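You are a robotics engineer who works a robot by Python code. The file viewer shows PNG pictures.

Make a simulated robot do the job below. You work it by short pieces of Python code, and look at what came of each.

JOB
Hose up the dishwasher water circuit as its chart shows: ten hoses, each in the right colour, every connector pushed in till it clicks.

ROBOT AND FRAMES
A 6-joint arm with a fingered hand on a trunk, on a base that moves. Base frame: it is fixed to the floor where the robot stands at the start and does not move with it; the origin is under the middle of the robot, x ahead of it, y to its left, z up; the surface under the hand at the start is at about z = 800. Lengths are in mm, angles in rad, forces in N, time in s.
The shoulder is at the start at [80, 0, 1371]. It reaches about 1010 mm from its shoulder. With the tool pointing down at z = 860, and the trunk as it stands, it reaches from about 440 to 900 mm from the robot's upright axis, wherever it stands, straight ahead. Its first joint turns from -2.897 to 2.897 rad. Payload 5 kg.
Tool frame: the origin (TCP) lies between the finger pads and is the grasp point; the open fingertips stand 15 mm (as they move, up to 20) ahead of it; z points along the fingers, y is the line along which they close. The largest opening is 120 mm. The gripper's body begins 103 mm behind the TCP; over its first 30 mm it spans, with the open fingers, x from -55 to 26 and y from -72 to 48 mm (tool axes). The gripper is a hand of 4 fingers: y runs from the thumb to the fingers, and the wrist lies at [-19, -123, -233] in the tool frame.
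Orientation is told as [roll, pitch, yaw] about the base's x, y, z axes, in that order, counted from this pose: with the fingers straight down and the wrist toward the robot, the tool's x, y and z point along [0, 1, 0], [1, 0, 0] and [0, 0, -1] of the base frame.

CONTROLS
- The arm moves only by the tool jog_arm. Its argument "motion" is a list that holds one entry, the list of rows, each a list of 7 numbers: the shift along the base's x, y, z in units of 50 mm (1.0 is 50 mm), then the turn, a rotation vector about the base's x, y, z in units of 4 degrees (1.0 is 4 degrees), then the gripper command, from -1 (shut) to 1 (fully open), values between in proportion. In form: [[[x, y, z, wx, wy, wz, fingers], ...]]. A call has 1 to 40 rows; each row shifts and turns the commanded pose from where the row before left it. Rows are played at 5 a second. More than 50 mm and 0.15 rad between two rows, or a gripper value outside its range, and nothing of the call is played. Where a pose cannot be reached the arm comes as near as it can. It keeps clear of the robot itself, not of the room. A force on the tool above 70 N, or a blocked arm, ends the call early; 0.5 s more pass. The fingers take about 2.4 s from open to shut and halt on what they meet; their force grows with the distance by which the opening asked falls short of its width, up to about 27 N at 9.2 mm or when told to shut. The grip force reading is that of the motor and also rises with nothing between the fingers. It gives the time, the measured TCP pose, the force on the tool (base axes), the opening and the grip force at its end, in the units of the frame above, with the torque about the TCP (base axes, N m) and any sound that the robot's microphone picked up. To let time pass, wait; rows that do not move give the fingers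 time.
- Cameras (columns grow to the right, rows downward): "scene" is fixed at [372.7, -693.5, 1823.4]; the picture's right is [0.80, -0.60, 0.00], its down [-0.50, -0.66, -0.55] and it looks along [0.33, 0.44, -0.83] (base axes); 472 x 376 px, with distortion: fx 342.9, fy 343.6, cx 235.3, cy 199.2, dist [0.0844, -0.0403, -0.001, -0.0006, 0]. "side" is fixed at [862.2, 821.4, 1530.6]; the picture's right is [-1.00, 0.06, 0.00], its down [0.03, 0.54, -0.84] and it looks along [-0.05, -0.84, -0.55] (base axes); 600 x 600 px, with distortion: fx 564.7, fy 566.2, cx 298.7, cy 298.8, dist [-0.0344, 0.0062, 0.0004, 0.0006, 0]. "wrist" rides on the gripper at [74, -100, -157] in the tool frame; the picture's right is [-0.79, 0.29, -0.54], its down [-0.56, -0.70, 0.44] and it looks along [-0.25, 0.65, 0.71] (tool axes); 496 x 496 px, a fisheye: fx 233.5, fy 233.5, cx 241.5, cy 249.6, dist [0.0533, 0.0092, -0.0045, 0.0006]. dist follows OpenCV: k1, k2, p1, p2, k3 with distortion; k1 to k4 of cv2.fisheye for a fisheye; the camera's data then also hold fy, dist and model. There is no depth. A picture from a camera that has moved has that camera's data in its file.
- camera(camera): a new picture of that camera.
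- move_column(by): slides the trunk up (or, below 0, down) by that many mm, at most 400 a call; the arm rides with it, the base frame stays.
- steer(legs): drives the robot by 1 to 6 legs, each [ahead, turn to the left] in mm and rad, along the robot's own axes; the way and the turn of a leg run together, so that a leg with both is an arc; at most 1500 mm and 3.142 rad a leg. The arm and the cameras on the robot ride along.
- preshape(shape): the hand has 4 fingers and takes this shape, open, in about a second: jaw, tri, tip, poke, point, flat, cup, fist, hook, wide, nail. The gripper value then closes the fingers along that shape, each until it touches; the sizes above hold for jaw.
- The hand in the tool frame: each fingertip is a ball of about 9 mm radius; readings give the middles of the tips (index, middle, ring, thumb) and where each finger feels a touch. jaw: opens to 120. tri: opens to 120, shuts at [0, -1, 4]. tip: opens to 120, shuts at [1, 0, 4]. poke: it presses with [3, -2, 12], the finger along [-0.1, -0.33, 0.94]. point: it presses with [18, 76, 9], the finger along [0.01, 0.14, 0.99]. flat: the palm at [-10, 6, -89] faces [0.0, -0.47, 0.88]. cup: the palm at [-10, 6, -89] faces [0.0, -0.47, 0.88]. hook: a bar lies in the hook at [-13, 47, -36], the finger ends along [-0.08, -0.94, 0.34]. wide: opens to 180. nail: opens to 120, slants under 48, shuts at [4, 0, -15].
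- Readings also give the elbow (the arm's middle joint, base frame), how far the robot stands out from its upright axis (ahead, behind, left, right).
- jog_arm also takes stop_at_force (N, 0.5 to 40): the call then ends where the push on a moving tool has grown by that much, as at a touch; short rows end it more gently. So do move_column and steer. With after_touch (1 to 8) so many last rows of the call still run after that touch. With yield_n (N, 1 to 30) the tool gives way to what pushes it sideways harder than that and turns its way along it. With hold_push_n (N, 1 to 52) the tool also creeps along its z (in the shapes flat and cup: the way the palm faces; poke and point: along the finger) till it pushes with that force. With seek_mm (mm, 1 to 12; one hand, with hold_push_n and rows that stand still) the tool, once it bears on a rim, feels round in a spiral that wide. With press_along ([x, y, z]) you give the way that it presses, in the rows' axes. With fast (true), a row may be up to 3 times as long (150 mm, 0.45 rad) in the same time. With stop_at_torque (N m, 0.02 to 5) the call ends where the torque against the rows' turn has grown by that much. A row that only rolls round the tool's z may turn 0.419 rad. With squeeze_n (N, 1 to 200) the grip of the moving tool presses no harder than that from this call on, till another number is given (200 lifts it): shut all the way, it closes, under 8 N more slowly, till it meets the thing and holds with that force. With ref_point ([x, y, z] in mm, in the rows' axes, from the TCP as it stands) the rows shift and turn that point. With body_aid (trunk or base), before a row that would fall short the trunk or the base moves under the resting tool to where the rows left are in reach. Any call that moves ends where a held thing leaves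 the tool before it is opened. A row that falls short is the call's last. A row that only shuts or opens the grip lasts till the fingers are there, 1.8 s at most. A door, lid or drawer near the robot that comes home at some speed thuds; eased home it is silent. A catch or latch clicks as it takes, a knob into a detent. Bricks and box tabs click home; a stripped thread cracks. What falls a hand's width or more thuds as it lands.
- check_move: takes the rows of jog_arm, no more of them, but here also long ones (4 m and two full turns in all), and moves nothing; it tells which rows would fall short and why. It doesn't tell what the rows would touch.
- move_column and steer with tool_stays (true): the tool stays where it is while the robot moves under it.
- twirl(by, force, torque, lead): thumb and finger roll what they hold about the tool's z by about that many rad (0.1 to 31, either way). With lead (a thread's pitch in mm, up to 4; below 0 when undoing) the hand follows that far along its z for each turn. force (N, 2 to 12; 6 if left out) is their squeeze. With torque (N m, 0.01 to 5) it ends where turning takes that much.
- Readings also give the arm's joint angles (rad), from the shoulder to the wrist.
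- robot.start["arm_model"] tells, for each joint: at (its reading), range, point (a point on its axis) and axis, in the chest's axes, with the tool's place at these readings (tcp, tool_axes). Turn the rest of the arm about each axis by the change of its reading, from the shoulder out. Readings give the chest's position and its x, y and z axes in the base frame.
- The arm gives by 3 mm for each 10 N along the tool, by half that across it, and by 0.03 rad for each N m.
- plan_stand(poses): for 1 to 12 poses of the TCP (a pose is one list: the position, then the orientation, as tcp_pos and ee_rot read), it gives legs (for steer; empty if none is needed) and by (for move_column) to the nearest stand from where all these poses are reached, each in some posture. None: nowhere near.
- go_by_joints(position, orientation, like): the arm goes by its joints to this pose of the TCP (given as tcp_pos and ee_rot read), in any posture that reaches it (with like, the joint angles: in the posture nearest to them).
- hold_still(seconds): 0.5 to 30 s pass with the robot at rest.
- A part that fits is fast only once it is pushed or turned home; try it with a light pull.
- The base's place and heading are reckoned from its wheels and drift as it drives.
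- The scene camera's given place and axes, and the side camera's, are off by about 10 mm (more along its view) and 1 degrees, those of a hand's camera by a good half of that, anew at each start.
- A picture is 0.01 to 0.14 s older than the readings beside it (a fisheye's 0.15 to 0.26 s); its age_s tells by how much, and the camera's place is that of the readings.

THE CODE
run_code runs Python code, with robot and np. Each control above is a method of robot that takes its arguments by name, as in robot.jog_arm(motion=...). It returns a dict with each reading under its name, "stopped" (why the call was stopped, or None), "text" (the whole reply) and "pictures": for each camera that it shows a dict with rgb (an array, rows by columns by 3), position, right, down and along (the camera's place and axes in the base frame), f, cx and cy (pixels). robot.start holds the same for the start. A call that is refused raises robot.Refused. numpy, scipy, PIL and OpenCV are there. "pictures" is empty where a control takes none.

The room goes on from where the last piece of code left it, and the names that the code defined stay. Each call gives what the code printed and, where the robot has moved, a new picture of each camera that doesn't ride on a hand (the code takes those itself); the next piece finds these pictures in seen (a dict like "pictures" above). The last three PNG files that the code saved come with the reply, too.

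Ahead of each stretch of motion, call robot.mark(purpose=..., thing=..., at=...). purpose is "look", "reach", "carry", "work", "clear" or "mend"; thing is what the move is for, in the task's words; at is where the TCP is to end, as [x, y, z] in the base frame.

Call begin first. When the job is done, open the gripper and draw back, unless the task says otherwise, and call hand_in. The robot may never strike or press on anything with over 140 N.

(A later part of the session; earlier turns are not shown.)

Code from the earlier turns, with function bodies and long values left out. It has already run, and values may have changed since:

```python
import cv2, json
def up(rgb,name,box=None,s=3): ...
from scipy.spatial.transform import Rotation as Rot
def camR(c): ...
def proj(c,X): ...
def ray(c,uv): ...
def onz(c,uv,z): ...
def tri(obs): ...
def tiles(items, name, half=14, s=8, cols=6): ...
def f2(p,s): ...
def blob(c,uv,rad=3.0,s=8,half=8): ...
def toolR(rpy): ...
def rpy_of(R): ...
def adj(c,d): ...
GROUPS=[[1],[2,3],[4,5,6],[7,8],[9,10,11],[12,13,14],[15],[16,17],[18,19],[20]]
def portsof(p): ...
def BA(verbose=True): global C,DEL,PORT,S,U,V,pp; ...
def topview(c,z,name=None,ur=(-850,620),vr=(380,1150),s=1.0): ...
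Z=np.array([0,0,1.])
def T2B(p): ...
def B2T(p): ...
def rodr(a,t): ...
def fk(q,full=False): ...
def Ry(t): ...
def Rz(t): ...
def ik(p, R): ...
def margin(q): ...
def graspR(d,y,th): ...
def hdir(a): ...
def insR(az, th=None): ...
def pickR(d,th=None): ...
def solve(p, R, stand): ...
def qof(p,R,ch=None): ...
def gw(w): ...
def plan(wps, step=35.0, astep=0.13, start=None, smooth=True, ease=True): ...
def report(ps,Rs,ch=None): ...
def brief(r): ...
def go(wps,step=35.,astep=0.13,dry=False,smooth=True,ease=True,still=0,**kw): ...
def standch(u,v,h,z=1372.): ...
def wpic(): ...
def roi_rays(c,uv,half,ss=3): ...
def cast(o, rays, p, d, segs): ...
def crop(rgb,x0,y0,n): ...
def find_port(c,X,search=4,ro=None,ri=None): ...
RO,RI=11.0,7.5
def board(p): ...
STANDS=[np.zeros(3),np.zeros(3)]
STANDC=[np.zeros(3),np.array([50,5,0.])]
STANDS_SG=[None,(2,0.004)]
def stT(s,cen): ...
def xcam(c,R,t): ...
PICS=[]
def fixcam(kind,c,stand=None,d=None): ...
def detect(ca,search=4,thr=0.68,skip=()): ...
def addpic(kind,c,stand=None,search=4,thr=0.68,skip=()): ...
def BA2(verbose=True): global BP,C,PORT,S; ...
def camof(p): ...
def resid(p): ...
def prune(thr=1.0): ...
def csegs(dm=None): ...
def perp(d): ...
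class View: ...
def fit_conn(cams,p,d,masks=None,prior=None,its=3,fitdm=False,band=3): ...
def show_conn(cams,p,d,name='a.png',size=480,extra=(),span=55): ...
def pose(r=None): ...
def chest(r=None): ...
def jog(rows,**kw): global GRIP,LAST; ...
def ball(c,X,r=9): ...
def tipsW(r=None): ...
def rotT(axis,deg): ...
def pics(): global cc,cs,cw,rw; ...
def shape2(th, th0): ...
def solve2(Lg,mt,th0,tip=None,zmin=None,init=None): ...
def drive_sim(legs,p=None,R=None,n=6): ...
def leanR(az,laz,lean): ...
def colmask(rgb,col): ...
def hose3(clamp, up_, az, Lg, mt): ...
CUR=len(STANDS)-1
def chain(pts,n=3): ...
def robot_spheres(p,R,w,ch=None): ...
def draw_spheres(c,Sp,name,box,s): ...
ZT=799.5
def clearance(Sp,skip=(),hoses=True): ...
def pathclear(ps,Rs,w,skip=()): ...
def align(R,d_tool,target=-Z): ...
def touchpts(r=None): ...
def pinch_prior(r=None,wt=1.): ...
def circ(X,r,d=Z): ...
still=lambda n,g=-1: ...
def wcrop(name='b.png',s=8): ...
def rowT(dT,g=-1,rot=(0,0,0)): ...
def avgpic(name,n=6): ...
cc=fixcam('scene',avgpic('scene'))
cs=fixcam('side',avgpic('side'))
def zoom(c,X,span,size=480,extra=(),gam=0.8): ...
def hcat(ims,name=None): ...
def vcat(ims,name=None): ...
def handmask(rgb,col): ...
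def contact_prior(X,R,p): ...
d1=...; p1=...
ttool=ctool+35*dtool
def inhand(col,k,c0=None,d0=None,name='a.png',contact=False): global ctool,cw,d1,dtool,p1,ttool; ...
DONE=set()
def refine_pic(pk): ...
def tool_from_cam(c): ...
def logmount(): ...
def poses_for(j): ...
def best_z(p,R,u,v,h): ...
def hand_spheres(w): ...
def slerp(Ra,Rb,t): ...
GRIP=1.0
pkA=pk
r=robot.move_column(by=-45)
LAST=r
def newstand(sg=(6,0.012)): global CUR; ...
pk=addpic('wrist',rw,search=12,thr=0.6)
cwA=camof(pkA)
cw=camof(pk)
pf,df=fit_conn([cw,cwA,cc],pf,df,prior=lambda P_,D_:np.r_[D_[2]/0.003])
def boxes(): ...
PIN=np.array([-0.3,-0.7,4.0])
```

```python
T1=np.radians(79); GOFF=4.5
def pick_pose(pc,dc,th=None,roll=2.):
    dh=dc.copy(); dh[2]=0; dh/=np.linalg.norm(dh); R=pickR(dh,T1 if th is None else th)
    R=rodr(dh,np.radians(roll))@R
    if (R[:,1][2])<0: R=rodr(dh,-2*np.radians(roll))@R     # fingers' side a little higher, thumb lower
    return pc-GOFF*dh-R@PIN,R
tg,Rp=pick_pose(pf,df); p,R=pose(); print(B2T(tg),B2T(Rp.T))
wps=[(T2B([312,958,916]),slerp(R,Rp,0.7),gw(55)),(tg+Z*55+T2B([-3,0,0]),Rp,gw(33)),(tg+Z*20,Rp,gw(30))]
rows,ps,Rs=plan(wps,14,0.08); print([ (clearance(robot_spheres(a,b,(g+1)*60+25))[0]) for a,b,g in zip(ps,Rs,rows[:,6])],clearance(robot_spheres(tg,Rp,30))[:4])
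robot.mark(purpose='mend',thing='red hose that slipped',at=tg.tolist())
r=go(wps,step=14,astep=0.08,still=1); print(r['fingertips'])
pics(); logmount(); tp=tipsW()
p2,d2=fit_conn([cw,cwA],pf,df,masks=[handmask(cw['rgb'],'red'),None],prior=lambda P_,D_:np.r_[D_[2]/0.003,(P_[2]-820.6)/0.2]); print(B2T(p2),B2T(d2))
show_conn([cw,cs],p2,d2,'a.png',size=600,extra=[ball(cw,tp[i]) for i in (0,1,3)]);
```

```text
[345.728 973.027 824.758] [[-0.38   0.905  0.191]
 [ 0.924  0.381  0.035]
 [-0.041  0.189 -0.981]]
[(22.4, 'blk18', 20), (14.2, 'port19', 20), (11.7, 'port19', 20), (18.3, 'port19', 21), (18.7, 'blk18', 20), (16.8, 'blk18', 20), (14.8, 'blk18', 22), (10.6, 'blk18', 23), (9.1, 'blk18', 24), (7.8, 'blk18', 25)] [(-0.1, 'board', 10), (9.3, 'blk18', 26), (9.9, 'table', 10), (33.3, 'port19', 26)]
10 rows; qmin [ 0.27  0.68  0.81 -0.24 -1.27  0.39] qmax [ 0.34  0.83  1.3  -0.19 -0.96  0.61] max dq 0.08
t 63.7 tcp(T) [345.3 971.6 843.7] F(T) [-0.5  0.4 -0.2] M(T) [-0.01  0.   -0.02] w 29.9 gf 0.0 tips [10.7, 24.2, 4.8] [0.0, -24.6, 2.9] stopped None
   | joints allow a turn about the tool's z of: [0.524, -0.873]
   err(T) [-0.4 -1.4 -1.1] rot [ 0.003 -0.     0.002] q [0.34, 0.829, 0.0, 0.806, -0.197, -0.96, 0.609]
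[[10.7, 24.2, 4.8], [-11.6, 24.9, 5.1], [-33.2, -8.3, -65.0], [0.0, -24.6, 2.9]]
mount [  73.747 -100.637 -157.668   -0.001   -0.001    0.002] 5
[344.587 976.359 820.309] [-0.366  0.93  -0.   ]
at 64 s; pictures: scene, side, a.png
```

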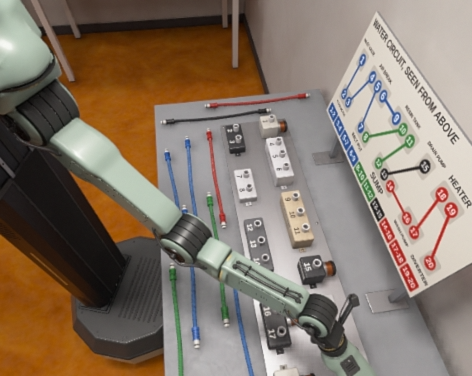

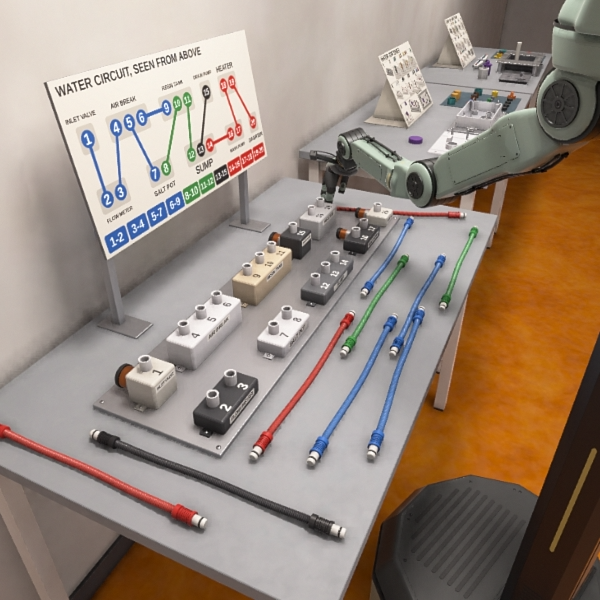

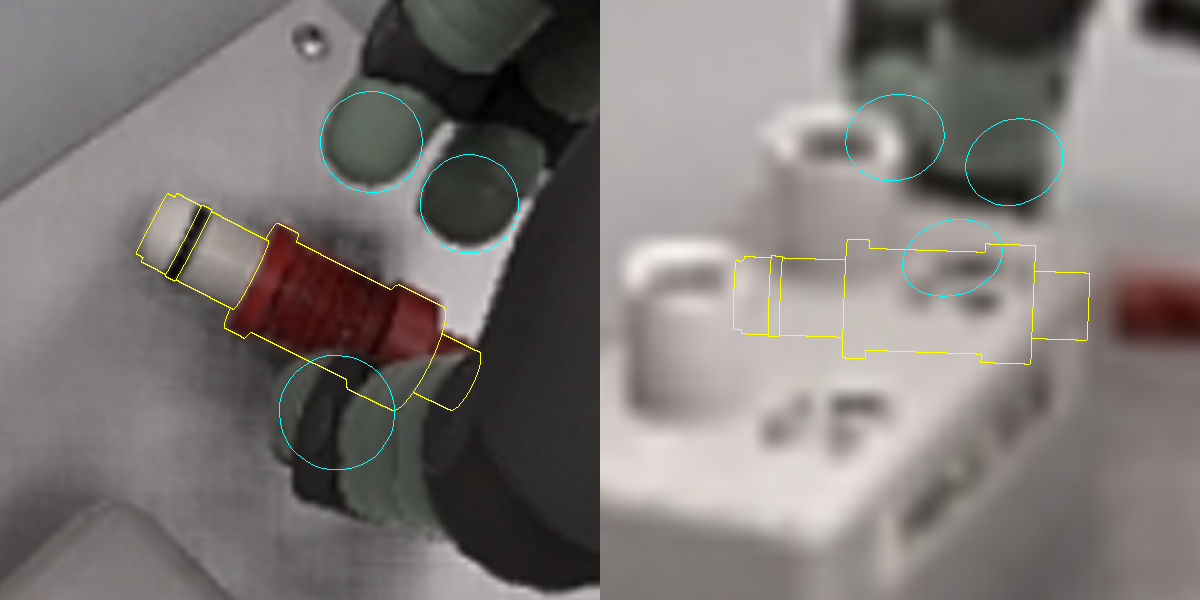

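```python
CAM_P=np.array([73.8,-100.4,-157.5])
def descend_and_grip(pc,dc,col,press=4,th=None):
    Rw,pw=tool_from_cam(cw); tg,Rp=pick_pose(pc,dc,th); dl=B2T(tg-pw); print('delta',dl)
    rot=Rot.from_matrix(Rp@Rw.T).as_rotvec(); g=GRIP
    rows=[rowT([dl[0]/2,dl[1]/2,-5],g,rot/2)]*2; left=-dl[2]-10+6
    n=int(np.ceil(left/4)); rows+=[rowT([0,0,-left/n],g)]*n
    pa=pose()[0]; r=jog(rows,stop_at_force=3); print('went down',B2T(pose()[0]-pa),'middle tip z',tipsW()[1][2],'index',tipsW()[0][2],'thumb',tipsW()[3][2])
    return r
p2,d2=fit_conn([cw],p2,d2,masks=[handmask(cw['rgb'],'red')],prior=lambda P_,D_:np.r_[D_[2]/0.003,(P_[2]-820.4)/0.05]); print(B2T(p2),B2T(d2))
r=descend_and_grip(p2,d2,'red')
pics(); Rw,pw=tool_from_cam(cw)
p3,d3=fit_conn([cw],p2,d2,masks=[handmask(cw['rgb'],'red')],prior=lambda P_,D_:np.r_[D_[2]/0.003,(P_[2]-820.4)/0.05]); print('in tool',Rw.T@(p3-pw),Rw.T@d3)
tp=tipsW(); show_conn([cw],p3,d3,'a.png',size=600,extra=[ball(cw,tp[i]) for i in (0,1,3)]);
```

```text
[345.012 976.411 820.393] [-0.385  0.923 -0.001]
delta [  0.759  -0.199 -19.589]
t 65.4 tcp(T) [346.9 972.3 827.4] F(T) [ 0.5 -0.4 -1. ] M(T) [-0.02 -0.    0.  ] w 30.4 gf 0.0 tips [10.7, 24.2, 4.8] [0.0, -24.6, 2.9] stopped stopped in row 6: the force on the tool changed by as much as was asked; the commanded pose now lies on the row's line, as far along as the tool got
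   | joints allow a turn about the tool's z of: [0.349, -0.873]
   | stopped in row 6: the force on the tool changed by as much as was asked; the commanded pose now lies on the row's line, as far along as the tool got
went down [  1.553   0.699 -16.3  ] middle tip z 822.066616531205 index 825.5056379183839 thumb 823.7676805283313
in tool [ 3.85  -2.084  7.017] [0.981 0.007 0.192]
at 65 s; pictures: scene, side, a.png
```

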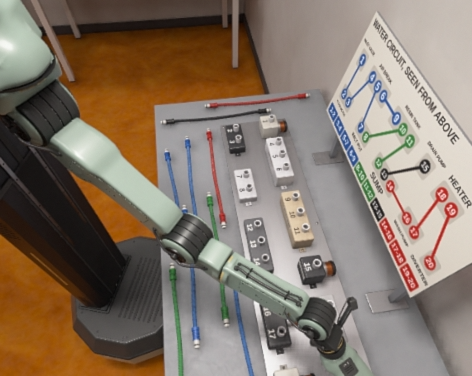

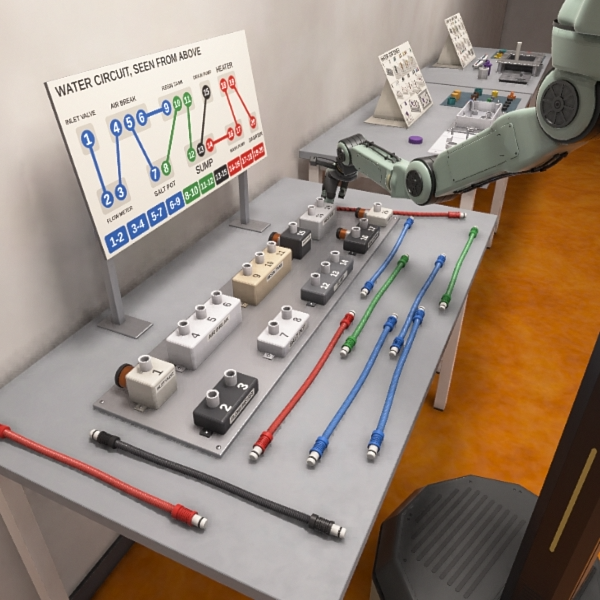

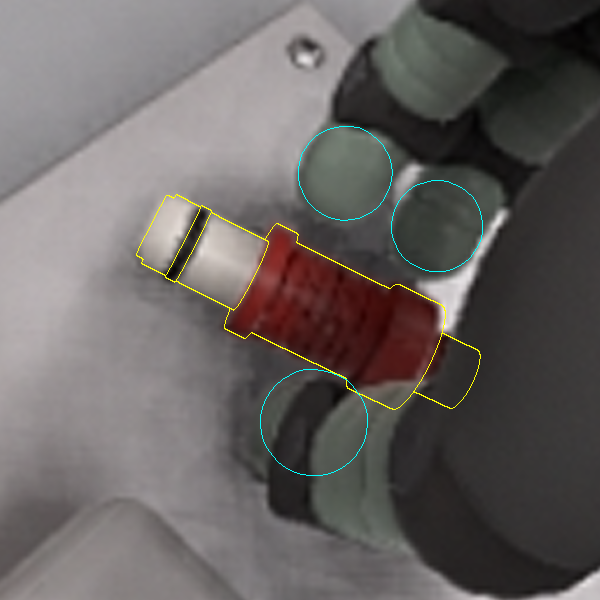

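```python
pa=pose()[0]
r=jog(still(6,GRIP),hold_push_n=9,press_along=[0,0,-1]); print('moved',B2T(pose()[0]-pa),[t[2].round(1) for t in tipsW()],r['fingertips'])
pics(); Rw,pw=tool_from_cam(cw)
p3,d3=fit_conn([cw],p2,d2,masks=[handmask(cw['rgb'],'red')],prior=lambda P_,D_:np.r_[D_[2]/0.003,(P_[2]-820.4)/0.05]); print('in tool',Rw.T@(p3-pw),Rw.T@d3)
```

```text
t 67.1 tcp(T) [347.2 972.3 827.2] F(T) [-1.2  0.3  9.9] M(T) [-0.05 -0.07  0.01] w 30.2 gf 0.2 tips [10.7, 24.2, 4.8] [0.3, -26.5, 4.0] stopped None
   | mean force: [-0.03, -0.48, 7.33]
   | touch: [-, [-17.3, 20.8, 14.3], -, [-7.1, -28.2, 13.9]]
   | joints allow a turn about the tool's z of: [0.349, -0.698]
moved [ 0.359 -0.038 -0.2  ] [np.float64(825.5), np.float64(821.5), np.float64(884.2), np.float64(822.3)] [[10.7, 24.2, 4.8], [-12.7, 23.8, 4.3], [-33.2, -8.3, -65.0], [0.3, -26.5, 4.0]]
in tool [ 3.819 -2.969  6.425] [0.982 0.017 0.191]
at 67 s; pictures: scene, side
```

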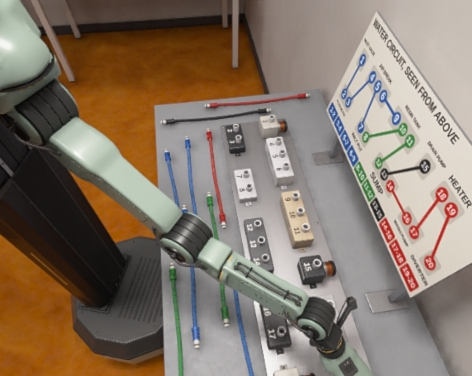

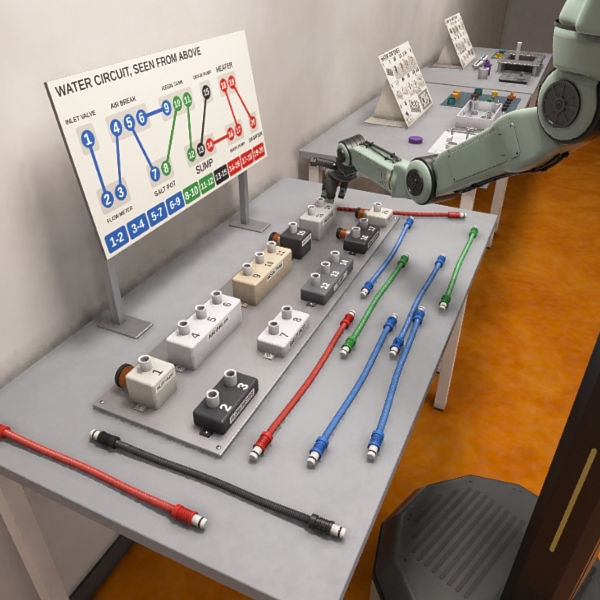

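```python
r=jog([rowT([0,0,2.0],GRIP)]+still(3,-1)); print(r['fingertips'])
def handmask(rgb,col):
    m=np.zeros(rgb.shape[:2],np.uint8)
    cv2.fillPoly(m,[np.array([(214,318),(219,308),(231,302),(252,302),(254,292),(270,270),(330,270),(330,360),(214,360)],np.int32)],1)
    cv2.circle(m,(232,281),13,1,-1); cv2.circle(m,(252,292),13,1,-1)
    if col!='black': m&=~cv2.erode(colmask(rgb,col).astype(np.uint8),np.ones((2,2),np.uint8)).astype(bool)
    return m.astype(bool)
pics(); Rw,pw=tool_from_cam(cw); hm=handmask(cw['rgb'],'red')
p3,d3=fit_conn([cw],pw+Rw@np.array([3.8,-0.7,6.5]),d3,masks=[hm],prior=lambda P_,D_:np.r_[D_[2]/0.01,(P_[2]-820.4)/0.2]); ctool=Rw.T@(p3-pw); dtool=Rw.T@d3; print('in tool',ctool,dtool)
tp=tipsW(); c2=dict(cw); c2['rgb']=np.where(hm[...,None],cw['rgb']//2+np.array([0,0,100],np.uint8),cw['rgb']).astype(np.uint8)
show_conn([cw,c2],p3,d3,'a.png',size=600,extra=[ball(cw,tp[i]) for i in (0,1,3)]);
```

```text
t 68.6 tcp(T) [347.1 971.7 826.9] F(T) [1.9 0.5 7. ] M(T) [-0.02 -0.13  0.  ] w 16.4 gf 26.9 tips [11.5, 14.0, 5.1] [-0.7, -19.1, 2.7] stopped None
   | mean force: [0.2, -2.02, 6.75]
   | touch: [[10.5, 6.7, 6.1], [-14.3, 12.1, 9.2], -, [-0.9, -11.1, 4.5]]
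   | joints allow a turn about the tool's z of: [0.349, -0.873]
[[11.5, 14.0, 5.1], [-10.2, 17.1, 3.3], [-33.2, -8.1, -65.8], [-0.7, -19.1, 2.7]]
in tool [ 4.511 -3.684  6.169] [0.98  0.002 0.2  ]
at 69 s; pictures: scene, side, a.png
```

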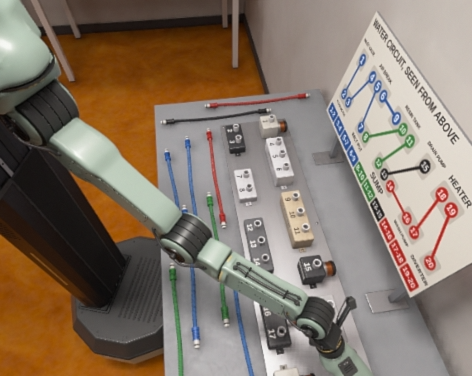

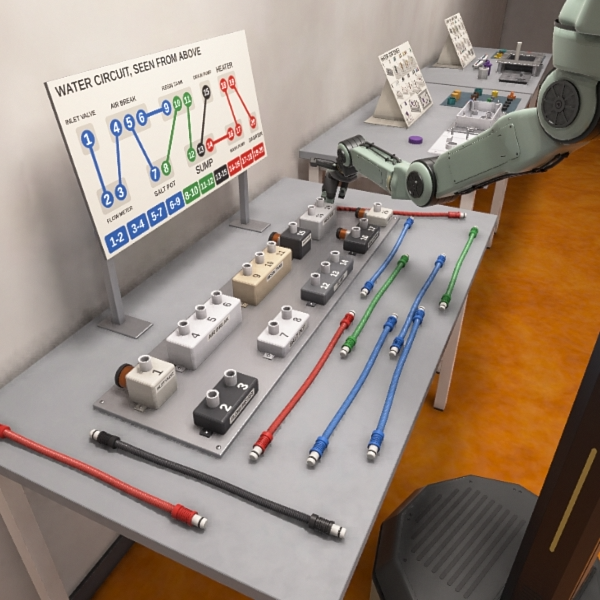

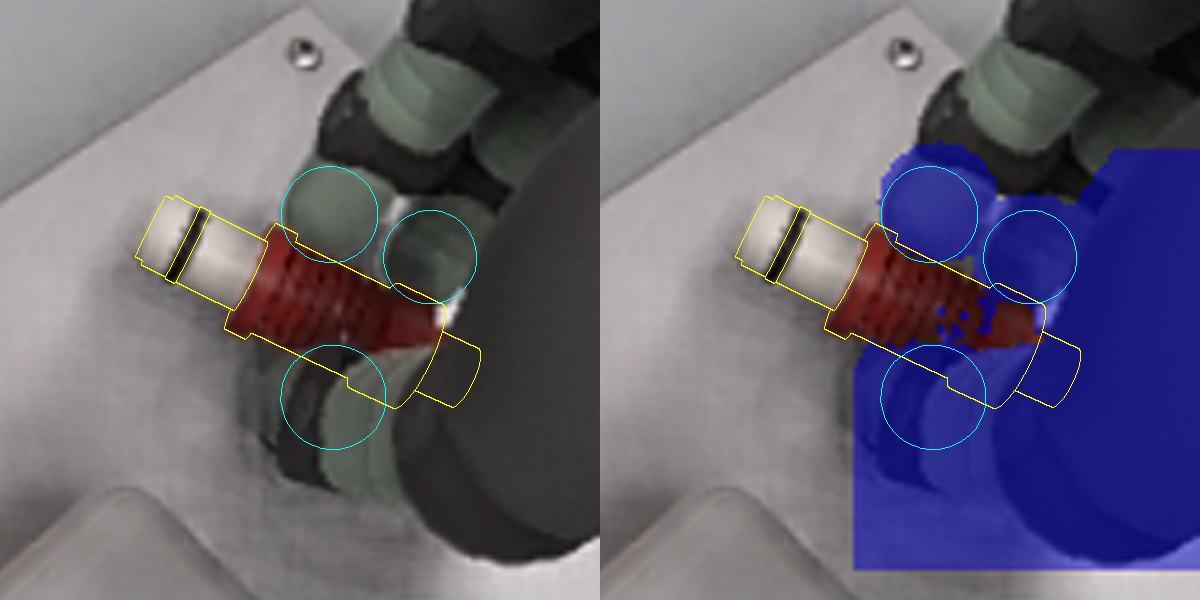

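```python
def leanR(az,laz,lean,th=None): return rotT(np.cross(Z,hdir(laz)),lean)@insR(az,T1 if th is None else th)
p,R=pose(); R3_=leanR(175,268,28)
wps=[(p+Z*50,slerp(R,R3_,0.04),-1),(T2B([305,940,980]),slerp(R,R3_,0.5),-1),(T2B([255,900,1085]),R3_,-1)]
rows,ps,Rs=plan(wps,20,0.10); print(pathclear(ps,Rs,14))
robot.mark(purpose='carry',thing='red hose to port 19',at=(PORT[19]+Z*20).tolist())
r=go(wps,step=20,astep=0.10,still=3); print(r['fingertips'])
def inhand(col,k,c0=None,d0=None,name='a.png',ysg=0.3):
    global cw,p1,d1,ctool,dtool,ttool,pk
    pics(); pk=addpic('wrist',rw,thr=0.62,skip=DONE|{k}); refine_pic(pk)
    cw=camof(pk); p,R=pose(); c0=ctool if c0 is None else np.array(c0,float); d0=dtool if d0 is None else np.array(d0,float)
    Rw,pw=tool_from_cam(cw); tp=touchpts(); y0=-0.8
    if tp and tp[0] and tp[3]: y0=(np.mean([t[1] for t in tp[:2] if t])+tp[3][1])/2
    def pri(P_,D_):
        c=Rw.T@(P_-pw); return np.r_[(c[1]-y0)/ysg,(c-c0)/3]
    p1,d1=fit_conn([cw],pw+Rw@c0,Rw@d0,masks=[handmask(cw['rgb'],col)],prior=pri,its=4)
    ctool=Rw.T@(p1-pw); dtool=Rw.T@d1; ttool=ctool+35*dtool
    print('ports seen',list(pk['obs']),'y0',round(y0,1),'in tool',ctool.round(1),dtool,'theta',np.degrees(np.arctan2(dtool[0],dtool[2])).round(1),'tip-port',B2T(p1+35*d1-PORT[k]).round(1),'d',B2T(d1),'tcp vis-read',B2T(pw-p).round(1))
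    show_conn([cw,cs,cc],p1,d1,name,span=45,extra=[circ(PORT[k],RO),circ(PORT[k],RI)])
    return pw,Rw
pw,Rw=inhand('red',19); logmount(); up(cw['rgb'],'b.png',s=1.5)
```

```text
[(14.0, 'board', 'sph10', 'row0'), (14.3, 'blk18', 'sph26', 'row0'), (24.0, 'table', 'sph10', 'row0'), (36.2, 'port19', 'sph27', 'row0')]
19 rows; qmin [ 0.07  0.31  0.8  -1.06 -1.08 -0.19] qmax [ 0.34  0.82  1.78 -0.22 -0.67  0.61] max dq 0.08
t 73.2 tcp(T) [ 255.3  898.  1079.8] F(T) [-0.4 -0.  -0.5] M(T) [ 0.04  0.01 -0.01] w 12.6 gf 27.2 tips [10.5, 13.8, 4.5] [1.5, -17.3, 2.7] stopped None
   | mean force: [-0.02, -0.49, -0.1]
   | touch: [[11.2, 7.5, 5.5], [-10.8, 10.1, 4.0], -, [0.7, -10.6, 4.0]]
   | joints allow a turn about the tool's z of: [2.443, -3.316]
   err(T) [ 0.3 -2.  -5.2] rot [ 0.006 -0.004 -0.009] q [0.072, 0.309, 0.0, 1.775, -1.079, -0.677, -0.166]
[[10.5, 13.8, 4.5], [-10.3, 15.7, 3.7], [-32.5, -4.4, -77.9], [1.5, -17.3, 2.7]]
ports seen [] y0 -0.9 in tool [ 4.  -1.3  8.5] [ 0.964 -0.008  0.265] theta 74.6 tip-port [ 21.5 -37.8 150.9] d [ 0.093  0.453 -0.887] tcp vis-read [1.5 0.7 1. ]
mount [  73.692 -100.438 -157.373   -0.001   -0.001    0.002] 6
at 73 s; pictures: scene, side, a.png, b.png
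```

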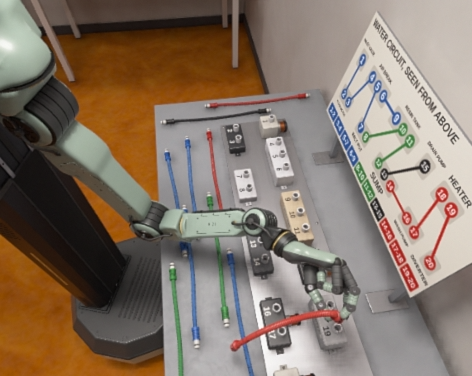

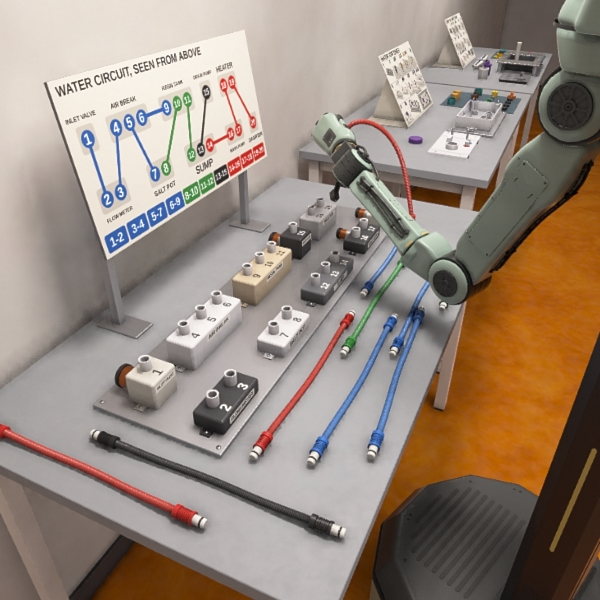

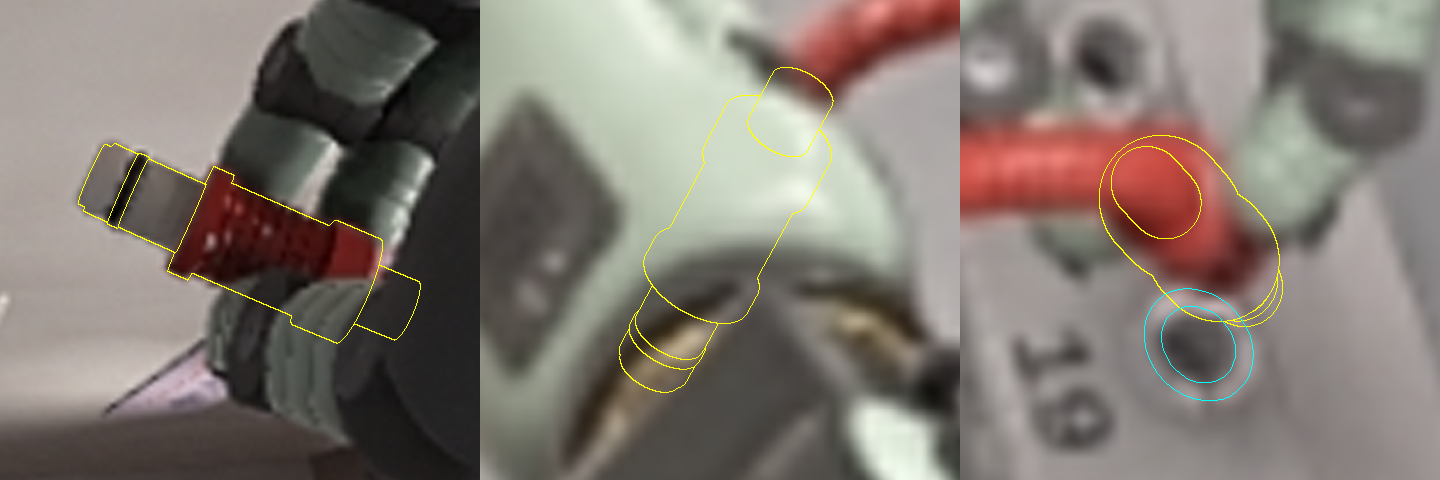

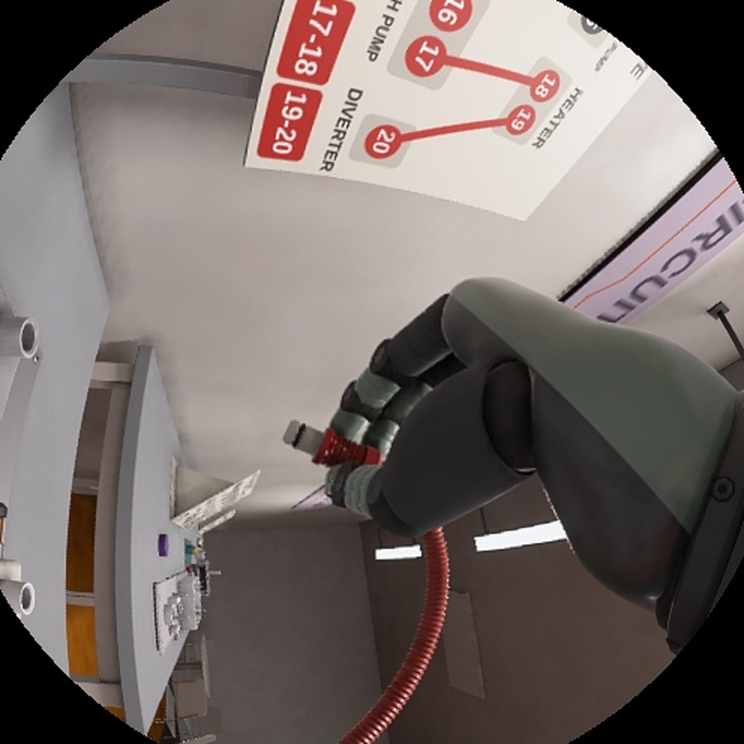

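```python
dtool=np.array([np.sin(np.radians(79)),-0.005,np.cos(np.radians(79))]); ctool=np.array([4.3,-1.0,7.2]); ttool=ctool+35*dtool
Ri=align(insR(175,T1),dtool); pre=PORT[19]+Z*22-Ri@ttool; Rl=leanR(175,275,25)
wps=[(T2B([258,908,1020]),Rl,-1),(pre+T2B([3,-12,18]),slerp(Rl,Ri,0.75),-1),(pre,Ri,-1)]
rows,ps,Rs=plan(wps,18,0.08); print(pathclear(ps,Rs,14),clearance(robot_spheres(pre-Z*42,Ri,14))[:4])
r=go(wps,step=18,astep=0.08,still=2); print(r['fingertips'])
pw,Rw=inhand('red',19); logmount(); up(cw['rgb'],'b.png',s=2)
```

```text
[(42.6, 'blk15', 'sph52', 'row9'), (43.4, 'port19', 'sph0', 'row9'), (49.5, 'port14', 'sph52', 'row9'), (54.2, 'port18', 'sph4', 'row9')] [(3.3, 'port19', 0), (21.0, 'blk12', 52), (22.9, 'blk18', 0), (23.2, 'port18', 5)]
10 rows; qmin [-0.    0.29  1.42 -1.09 -0.77 -0.44] qmax [ 0.08  0.41  1.76 -1.05 -0.64 -0.12] max dq 0.07
t 79.1 tcp(T) [238.9 957.1 954.6] F(T) [-0.2 -0.7  0.2] M(T) [ 0.09 -0.01 -0.02] w 12.5 gf 26.9 tips [10.5, 13.8, 4.5] [1.5, -17.3, 2.7] stopped None
   | mean force: [0.35, -0.01, -0.34]
   | touch: [[11.8, 7.3, 5.8], [-10.6, 10.4, 5.3], -, [1.3, -10.8, 4.0]]
   | joints allow a turn about the tool's z of: [1.222, -1.745]
   err(T) [-0.9  2.4 -1.2] rot [-0.001 -0.005  0.004] q [-0.009, 0.412, 0.0, 1.412, -1.061, -0.768, -0.422]
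[[10.5, 13.8, 4.5], [-10.3, 15.7, 3.7], [-32.5, -4.4, -77.9], [1.5, -17.3, 2.7]]
ports seen [] y0 -1.0 in tool [ 4.  -1.3  8.9] [0.969 0.012 0.246] theta 75.8 tip-port [ 2.5  3.3 21. ] d [ 0.056  0.015 -0.998] tcp vis-read [-0.3  0.8  0.2]
mount [  73.673 -100.369 -157.427   -0.001   -0.001    0.002] 7
at 79 s; pictures: scene, side, a.png, b.png
```

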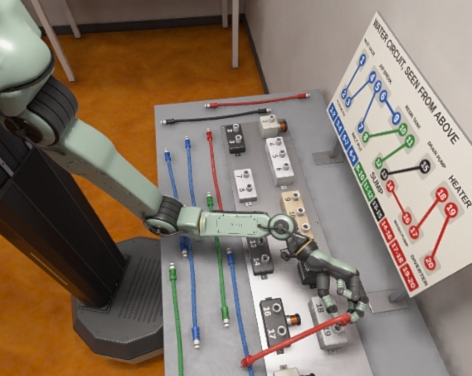

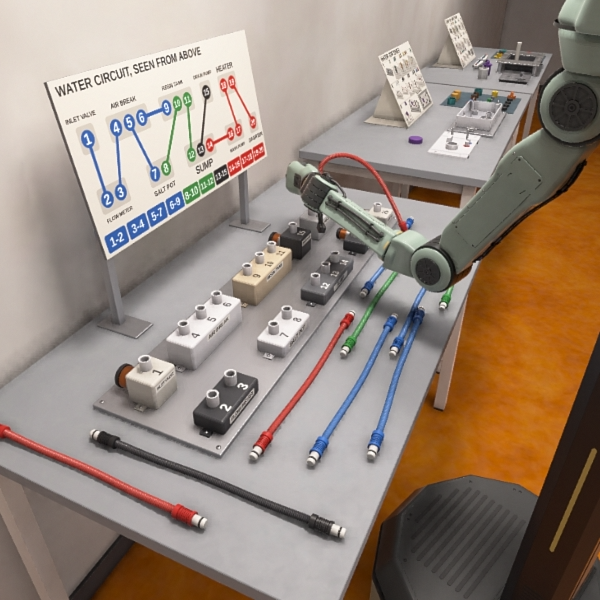

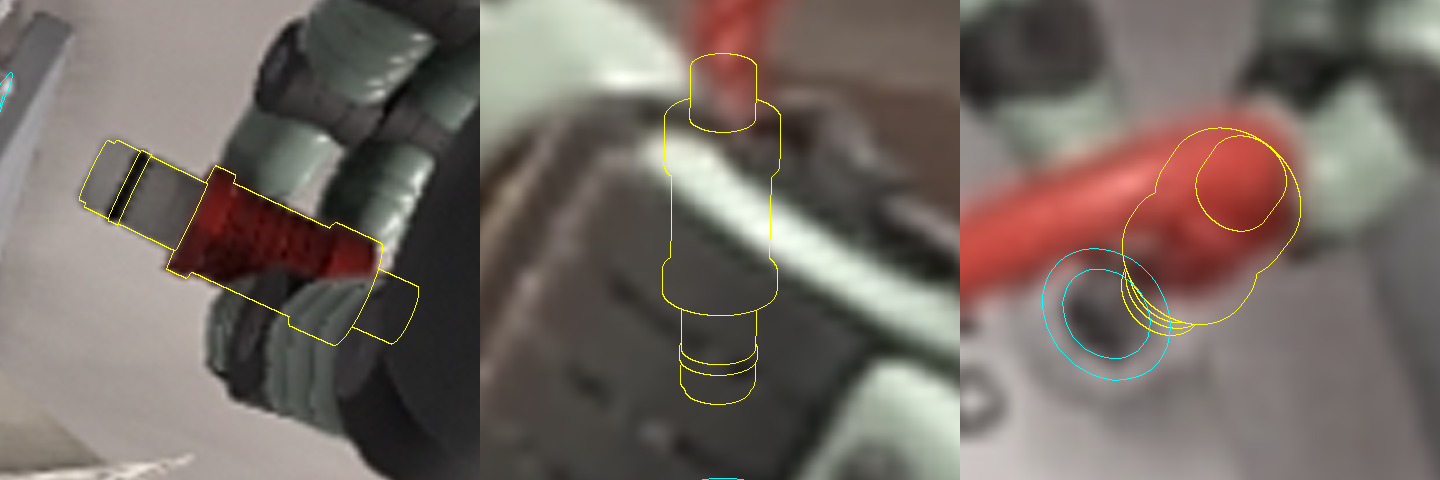

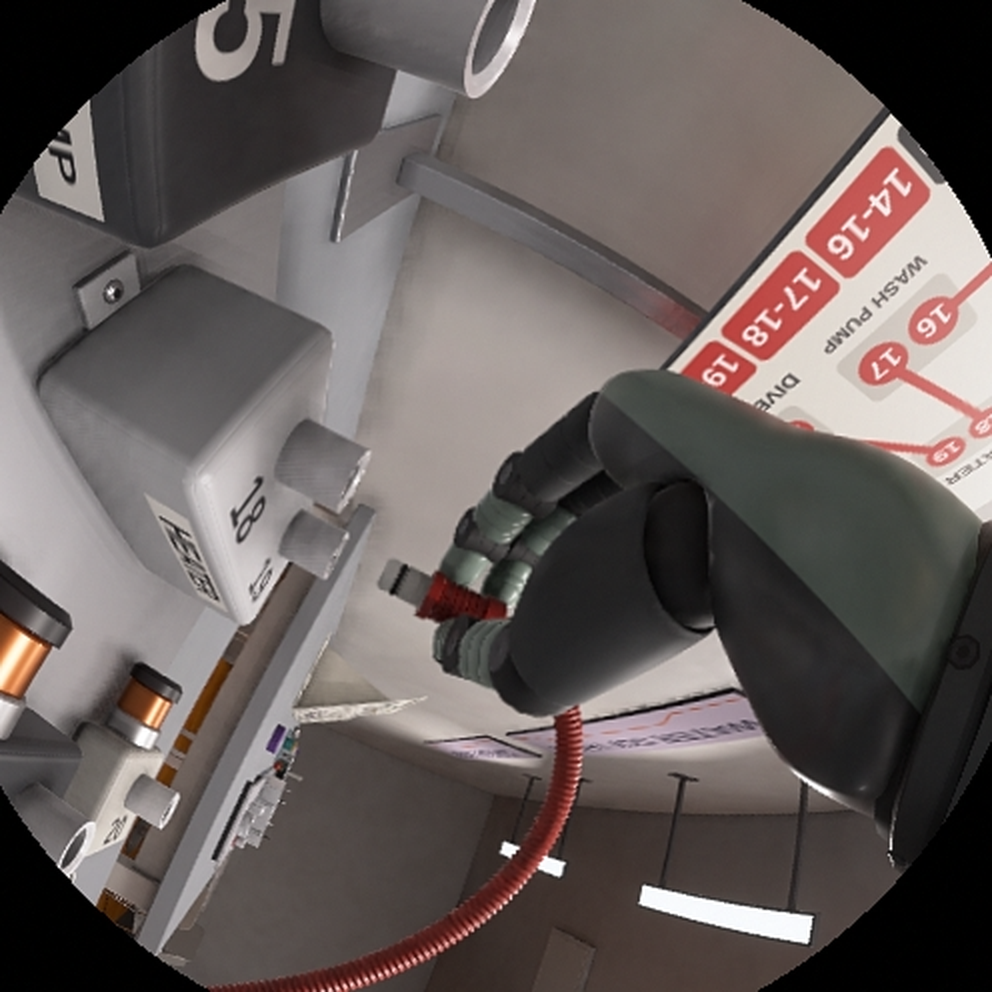

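```python
from scipy.ndimage import map_coordinates, gaussian_filter
PH=22.
def port_edges(c,X,ro=None):
    ro=ro or RO; v=X-c['position']; h=v.copy(); h[2]=0; h/=np.linalg.norm(h); s=np.cross(Z,h); above=c['position'][2]>X[2]
    P_=[];T_=[]
    for sg in (-1,1):
        for z in np.linspace(-PH+4,-3,10): P_.append(X+sg*ro*s+Z*z); T_.append(Z)
    for a in np.linspace(-1.1,1.1,12):
        rdir=(1 if above else -1)*np.cos(a)*h+np.sin(a)*s; P_.append(X+ro*rdir); T_.append(np.cross(Z,rdir))
        rdir=-np.cos(a)*h+np.sin(a)*s; P_.append(X-Z*PH+ro*rdir); T_.append(np.cross(Z,rdir))
    P_=np.array(P_); T_=np.array(T_); uv=proj(c,P_); t=proj(c,P_+0.2*T_)-uv; t/=np.linalg.norm(t,axis=1)[:,None]
    return uv,np.c_[t[:,1],-t[:,0]]
def find_port_edge(c,X,search=3,ro=None):
    uv0=proj(c,X)[0]
    if (X-c['position'])@c['along']<0: return None
    uv,n=port_edges(c,X,ro)
    if np.hypot(*(uv-[c['cx'],c['cy']]).T).max()>262 or uv.min()<5 or uv.max()>490: return None
    g=gaussian_filter(c['rgb'].astype(float),(0.7,0.7,0))
    sh=np.arange(-search,search+.01,0.15); dx,dy=np.meshgrid(sh,sh); D=np.c_[dx.ravel(),dy.ravel()]
    Q=uv[None]+D[:,None]
    def smp(Q): return np.stack([map_coordinates(g[...,k],[Q[...,1].ravel(),Q[...,0].ravel()],order=1).reshape(Q.shape[:2]) for k in range(3)],-1)
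    e=np.linalg.norm(smp(Q+0.6*n)-smp(Q-0.6*n),axis=-1); sc=np.sqrt(e).mean(1); i=sc.argmax()
    return uv0+D[i],sc[i]/np.median(sc)
def avgw():
    global rw; rw=avgpic('wrist',4); return rw
cwa=dict(cw); cwa['rgb']=avgpic('wrist')['rgb']
for k in (15,17,18,19,20):
    for ro in (10.5,11,11.5):
        f=find_port_edge(cwa,PORT[k],ro=ro)
        if f: print(k,ro,(f[0]-proj(cwa,PORT[k])[0]).round(2),f[1].round(2))
hcat([zoom(cwa,PORT[k]-Z*8,25,extra=[circ(PORT[k],RO),circ(PORT[k]-Z*PH,RO)]) for k in (18,19,20)],'a.png')
cc=fixcam('scene',avgpic('scene')); hcat([zoom(cc,p1,45,size=700),zoom(cc,p1,45,size=700,extra=[circ(PORT[19],RO),circ(p1+15*d1,10.6,d1),circ(p1-19*d1,10.6,d1)]+[ball(cc,t) for t in np.array(tipsW())[[0,1,3]]])],'b.png');
```

```text
18 10.5 [0.6  1.95] 1.57
18 11 [0.45 2.1 ] 1.7
18 11.5 [0.6 2.1] 1.48
19 10.5 [0.   1.95] 1.57
19 11 [0.15 1.65] 1.54
19 11.5 [0.6  1.05] 1.51
20 10.5 [0.6  0.45] 1.67
20 11 [0.75 0.45] 1.73
20 11.5 [0.6  0.45] 1.71
at 80 s; pictures: a.png, b.png
```

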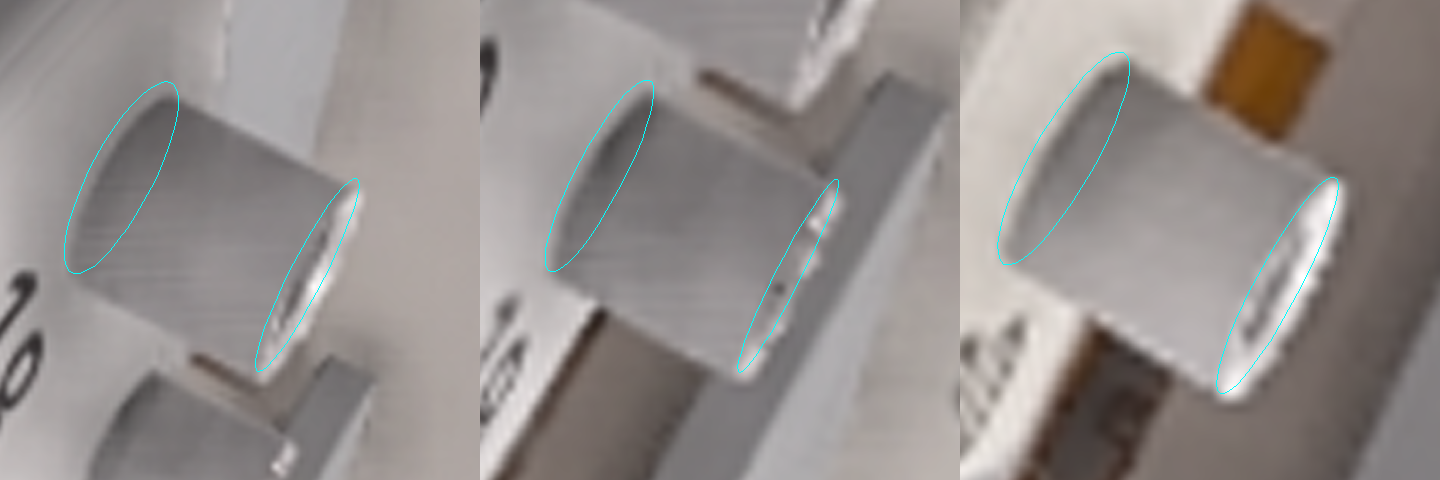

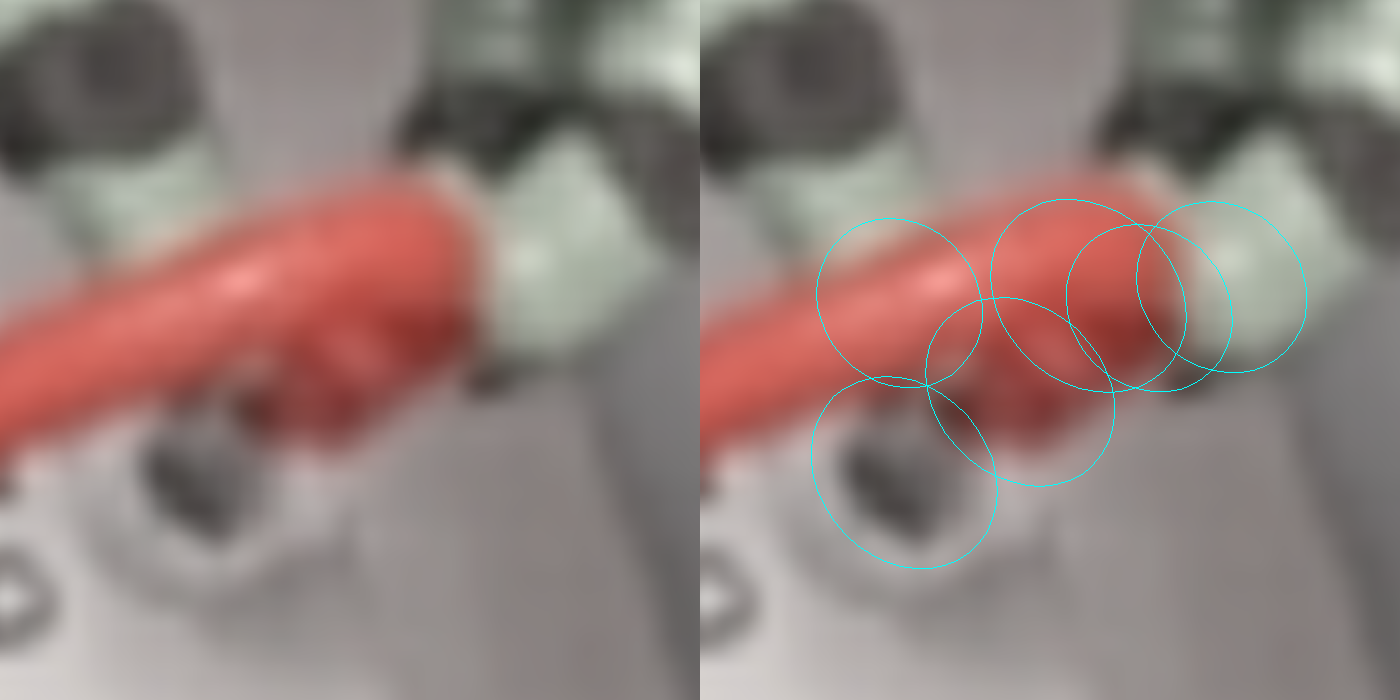

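```python
robot.mark(purpose='work',thing='red connector into port 19',at=(PORT[19]+Z*20).tolist())
pa=pose()[0]
r=jog([rowT([0.5,-2.0,-5]),rowT([0.3,-1.3,-5])]+[rowT([0,0,-4])]*6,stop_at_force=5); print('moved',B2T(pose()[0]-pa),r['fingertips'])
def addpic(kind,c,stand=None,search=4,thr=0.68,skip=()):
    stand=CUR if stand is None else stand; ca=fixcam(kind,c,stand)
    obs=detect(ca,search,thr,skip)
    if kind=='wrist':
        for k in PORT:
            v=PORT[k]-ca['position']; dist=np.linalg.norm(v)
            if k in obs or k in DONE or dist>330 or -v[2]/dist>0.45: continue
            f=find_port_edge(ca,PORT[k])
            if f and f[1]>1.45: obs[k]=f[0]
    PICS.append(dict(kind=kind,cam=dict(c),stand=stand,obs=obs,d=np.zeros(6),extra=[])); return PICS[-1]
pw,Rw=inhand('red',19); wcrop()
```

```text
t 81.8 tcp(T) [239.2 956.2 925.3] F(T) [ 1.2  1.9 -3.4] M(T) [ 0.06 -0.03  0.01] w 12.2 gf 27.3 tips [10.5, 13.8, 4.5] [1.5, -17.3, 2.7] stopped stopped in row 8: the force on the tool changed by as much as was asked; the commanded pose now lies on the row's line, as far along as the tool got
   | touch: [[11.4, 8.7, 6.1], [-11.9, 9.4, 5.0], -, [1.1, -11.8, 3.8]]
   | joints allow a turn about the tool's z of: [1.047, -1.745]
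   | stopped in row 8: the force on the tool changed by as much as was asked; the commanded pose now lies on the row's line, as far along as the tool got
moved [  0.24  -0.89 -29.3 ] [[10.5, 13.8, 4.5], [-12.4, 16.1, 4.3], [-32.5, -4.4, -77.9], [1.5, -17.3, 2.7]]
ports seen [18, 19, 20] y0 -1.4 in tool [ 3.7 -0.7  9.9] [0.967 0.04  0.251] theta 75.4 tip-port [ 4.7  2.3 -9.3] d [ 0.065  0.042 -0.997] tcp vis-read [ 0.2 -0.8 -1. ]
at 82 s; pictures: scene, side, a.png, b.png
```

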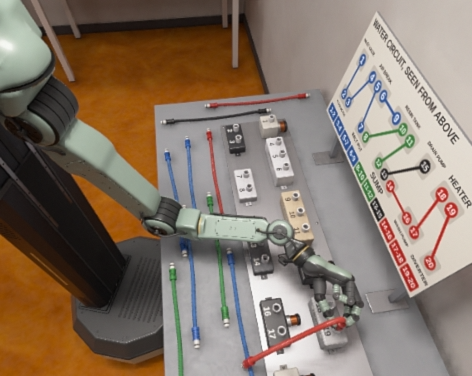

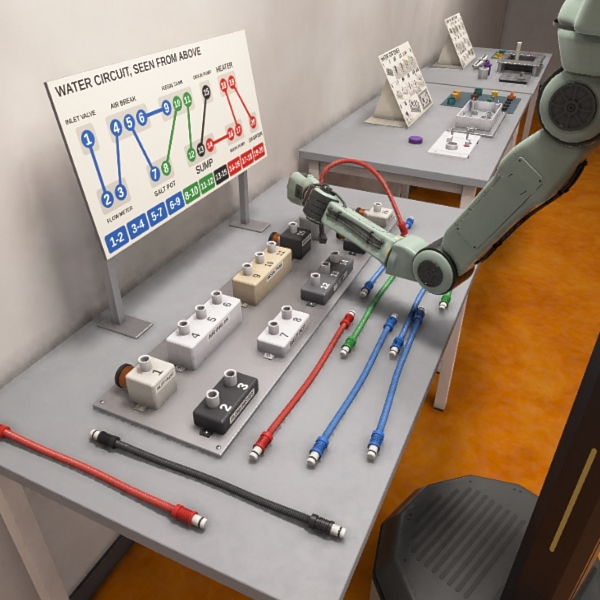

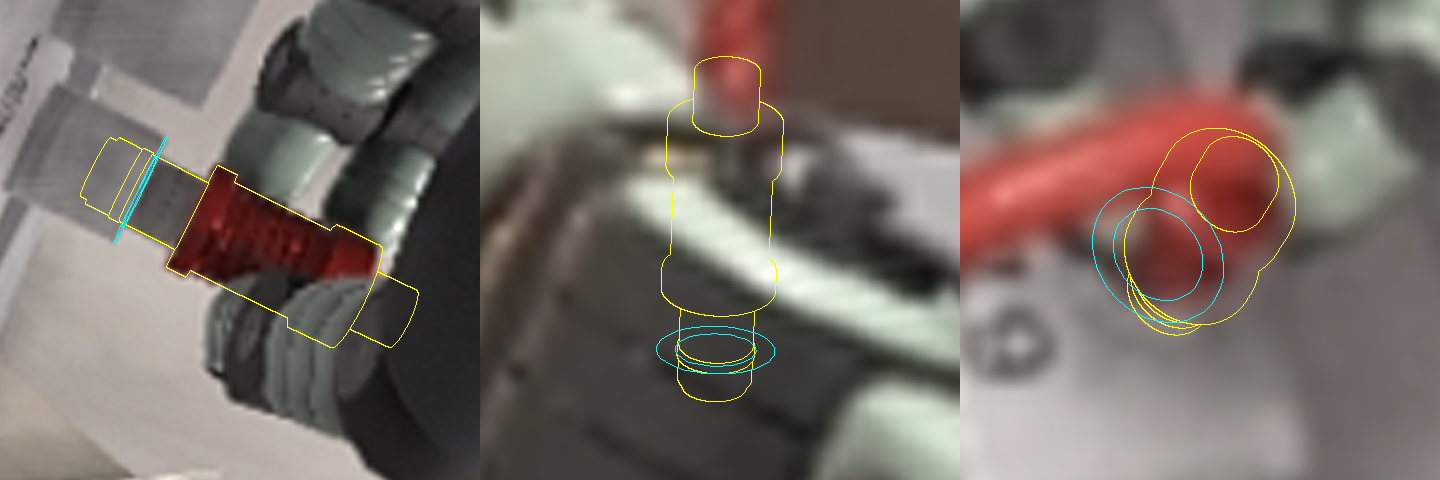

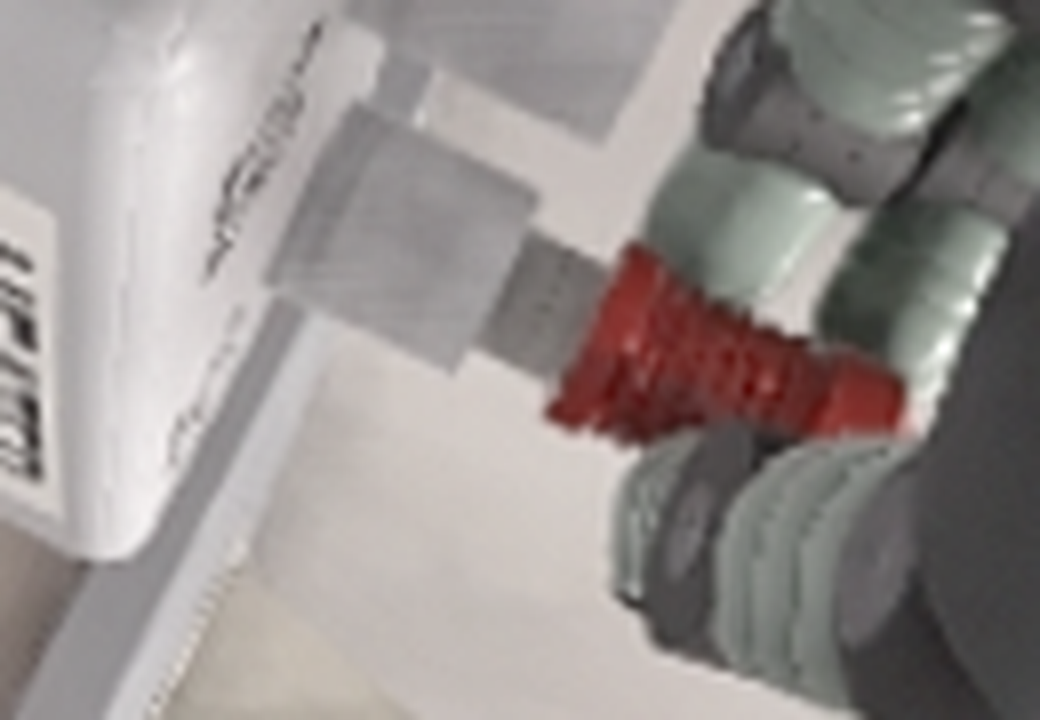

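```python
CAL=[dict(cw=cw,k=19,depth=9.3,col='red',touch=touchpts(),tips=LAST['fingertips'],pk=pk)]
pa=pose()[0]
r=jog([rowT([0,0,-2.5])]*9,stop_at_force=25); print('moved',B2T(pose()[0]-pa),r['fingertips'])
pics(); wcrop()
```

```text
t 84.0 tcp(T) [237.3 954.8 914. ] F(T) [ 3.7  5.1 13.1] M(T) [ 0.17 -0.12  0.06] w 12.1 gf 27.4 tips [10.5, 13.8, 4.5] [-0.5, -16.3, 2.8] stopped None
   | touch: [[10.9, 8.2, 7.6], [-11.9, 10.1, 4.9], -, [0.0, -10.7, 3.8]]
   | joints allow a turn about the tool's z of: [1.047, -1.745]
   | heard: snap
moved [ -1.853  -1.42  -11.3  ] [[10.5, 13.8, 4.5], [-12.4, 16.1, 4.3], [-32.5, -4.4, -77.9], [-0.5, -16.3, 2.8]]
at 84 s; pictures: scene, side, b.png
```

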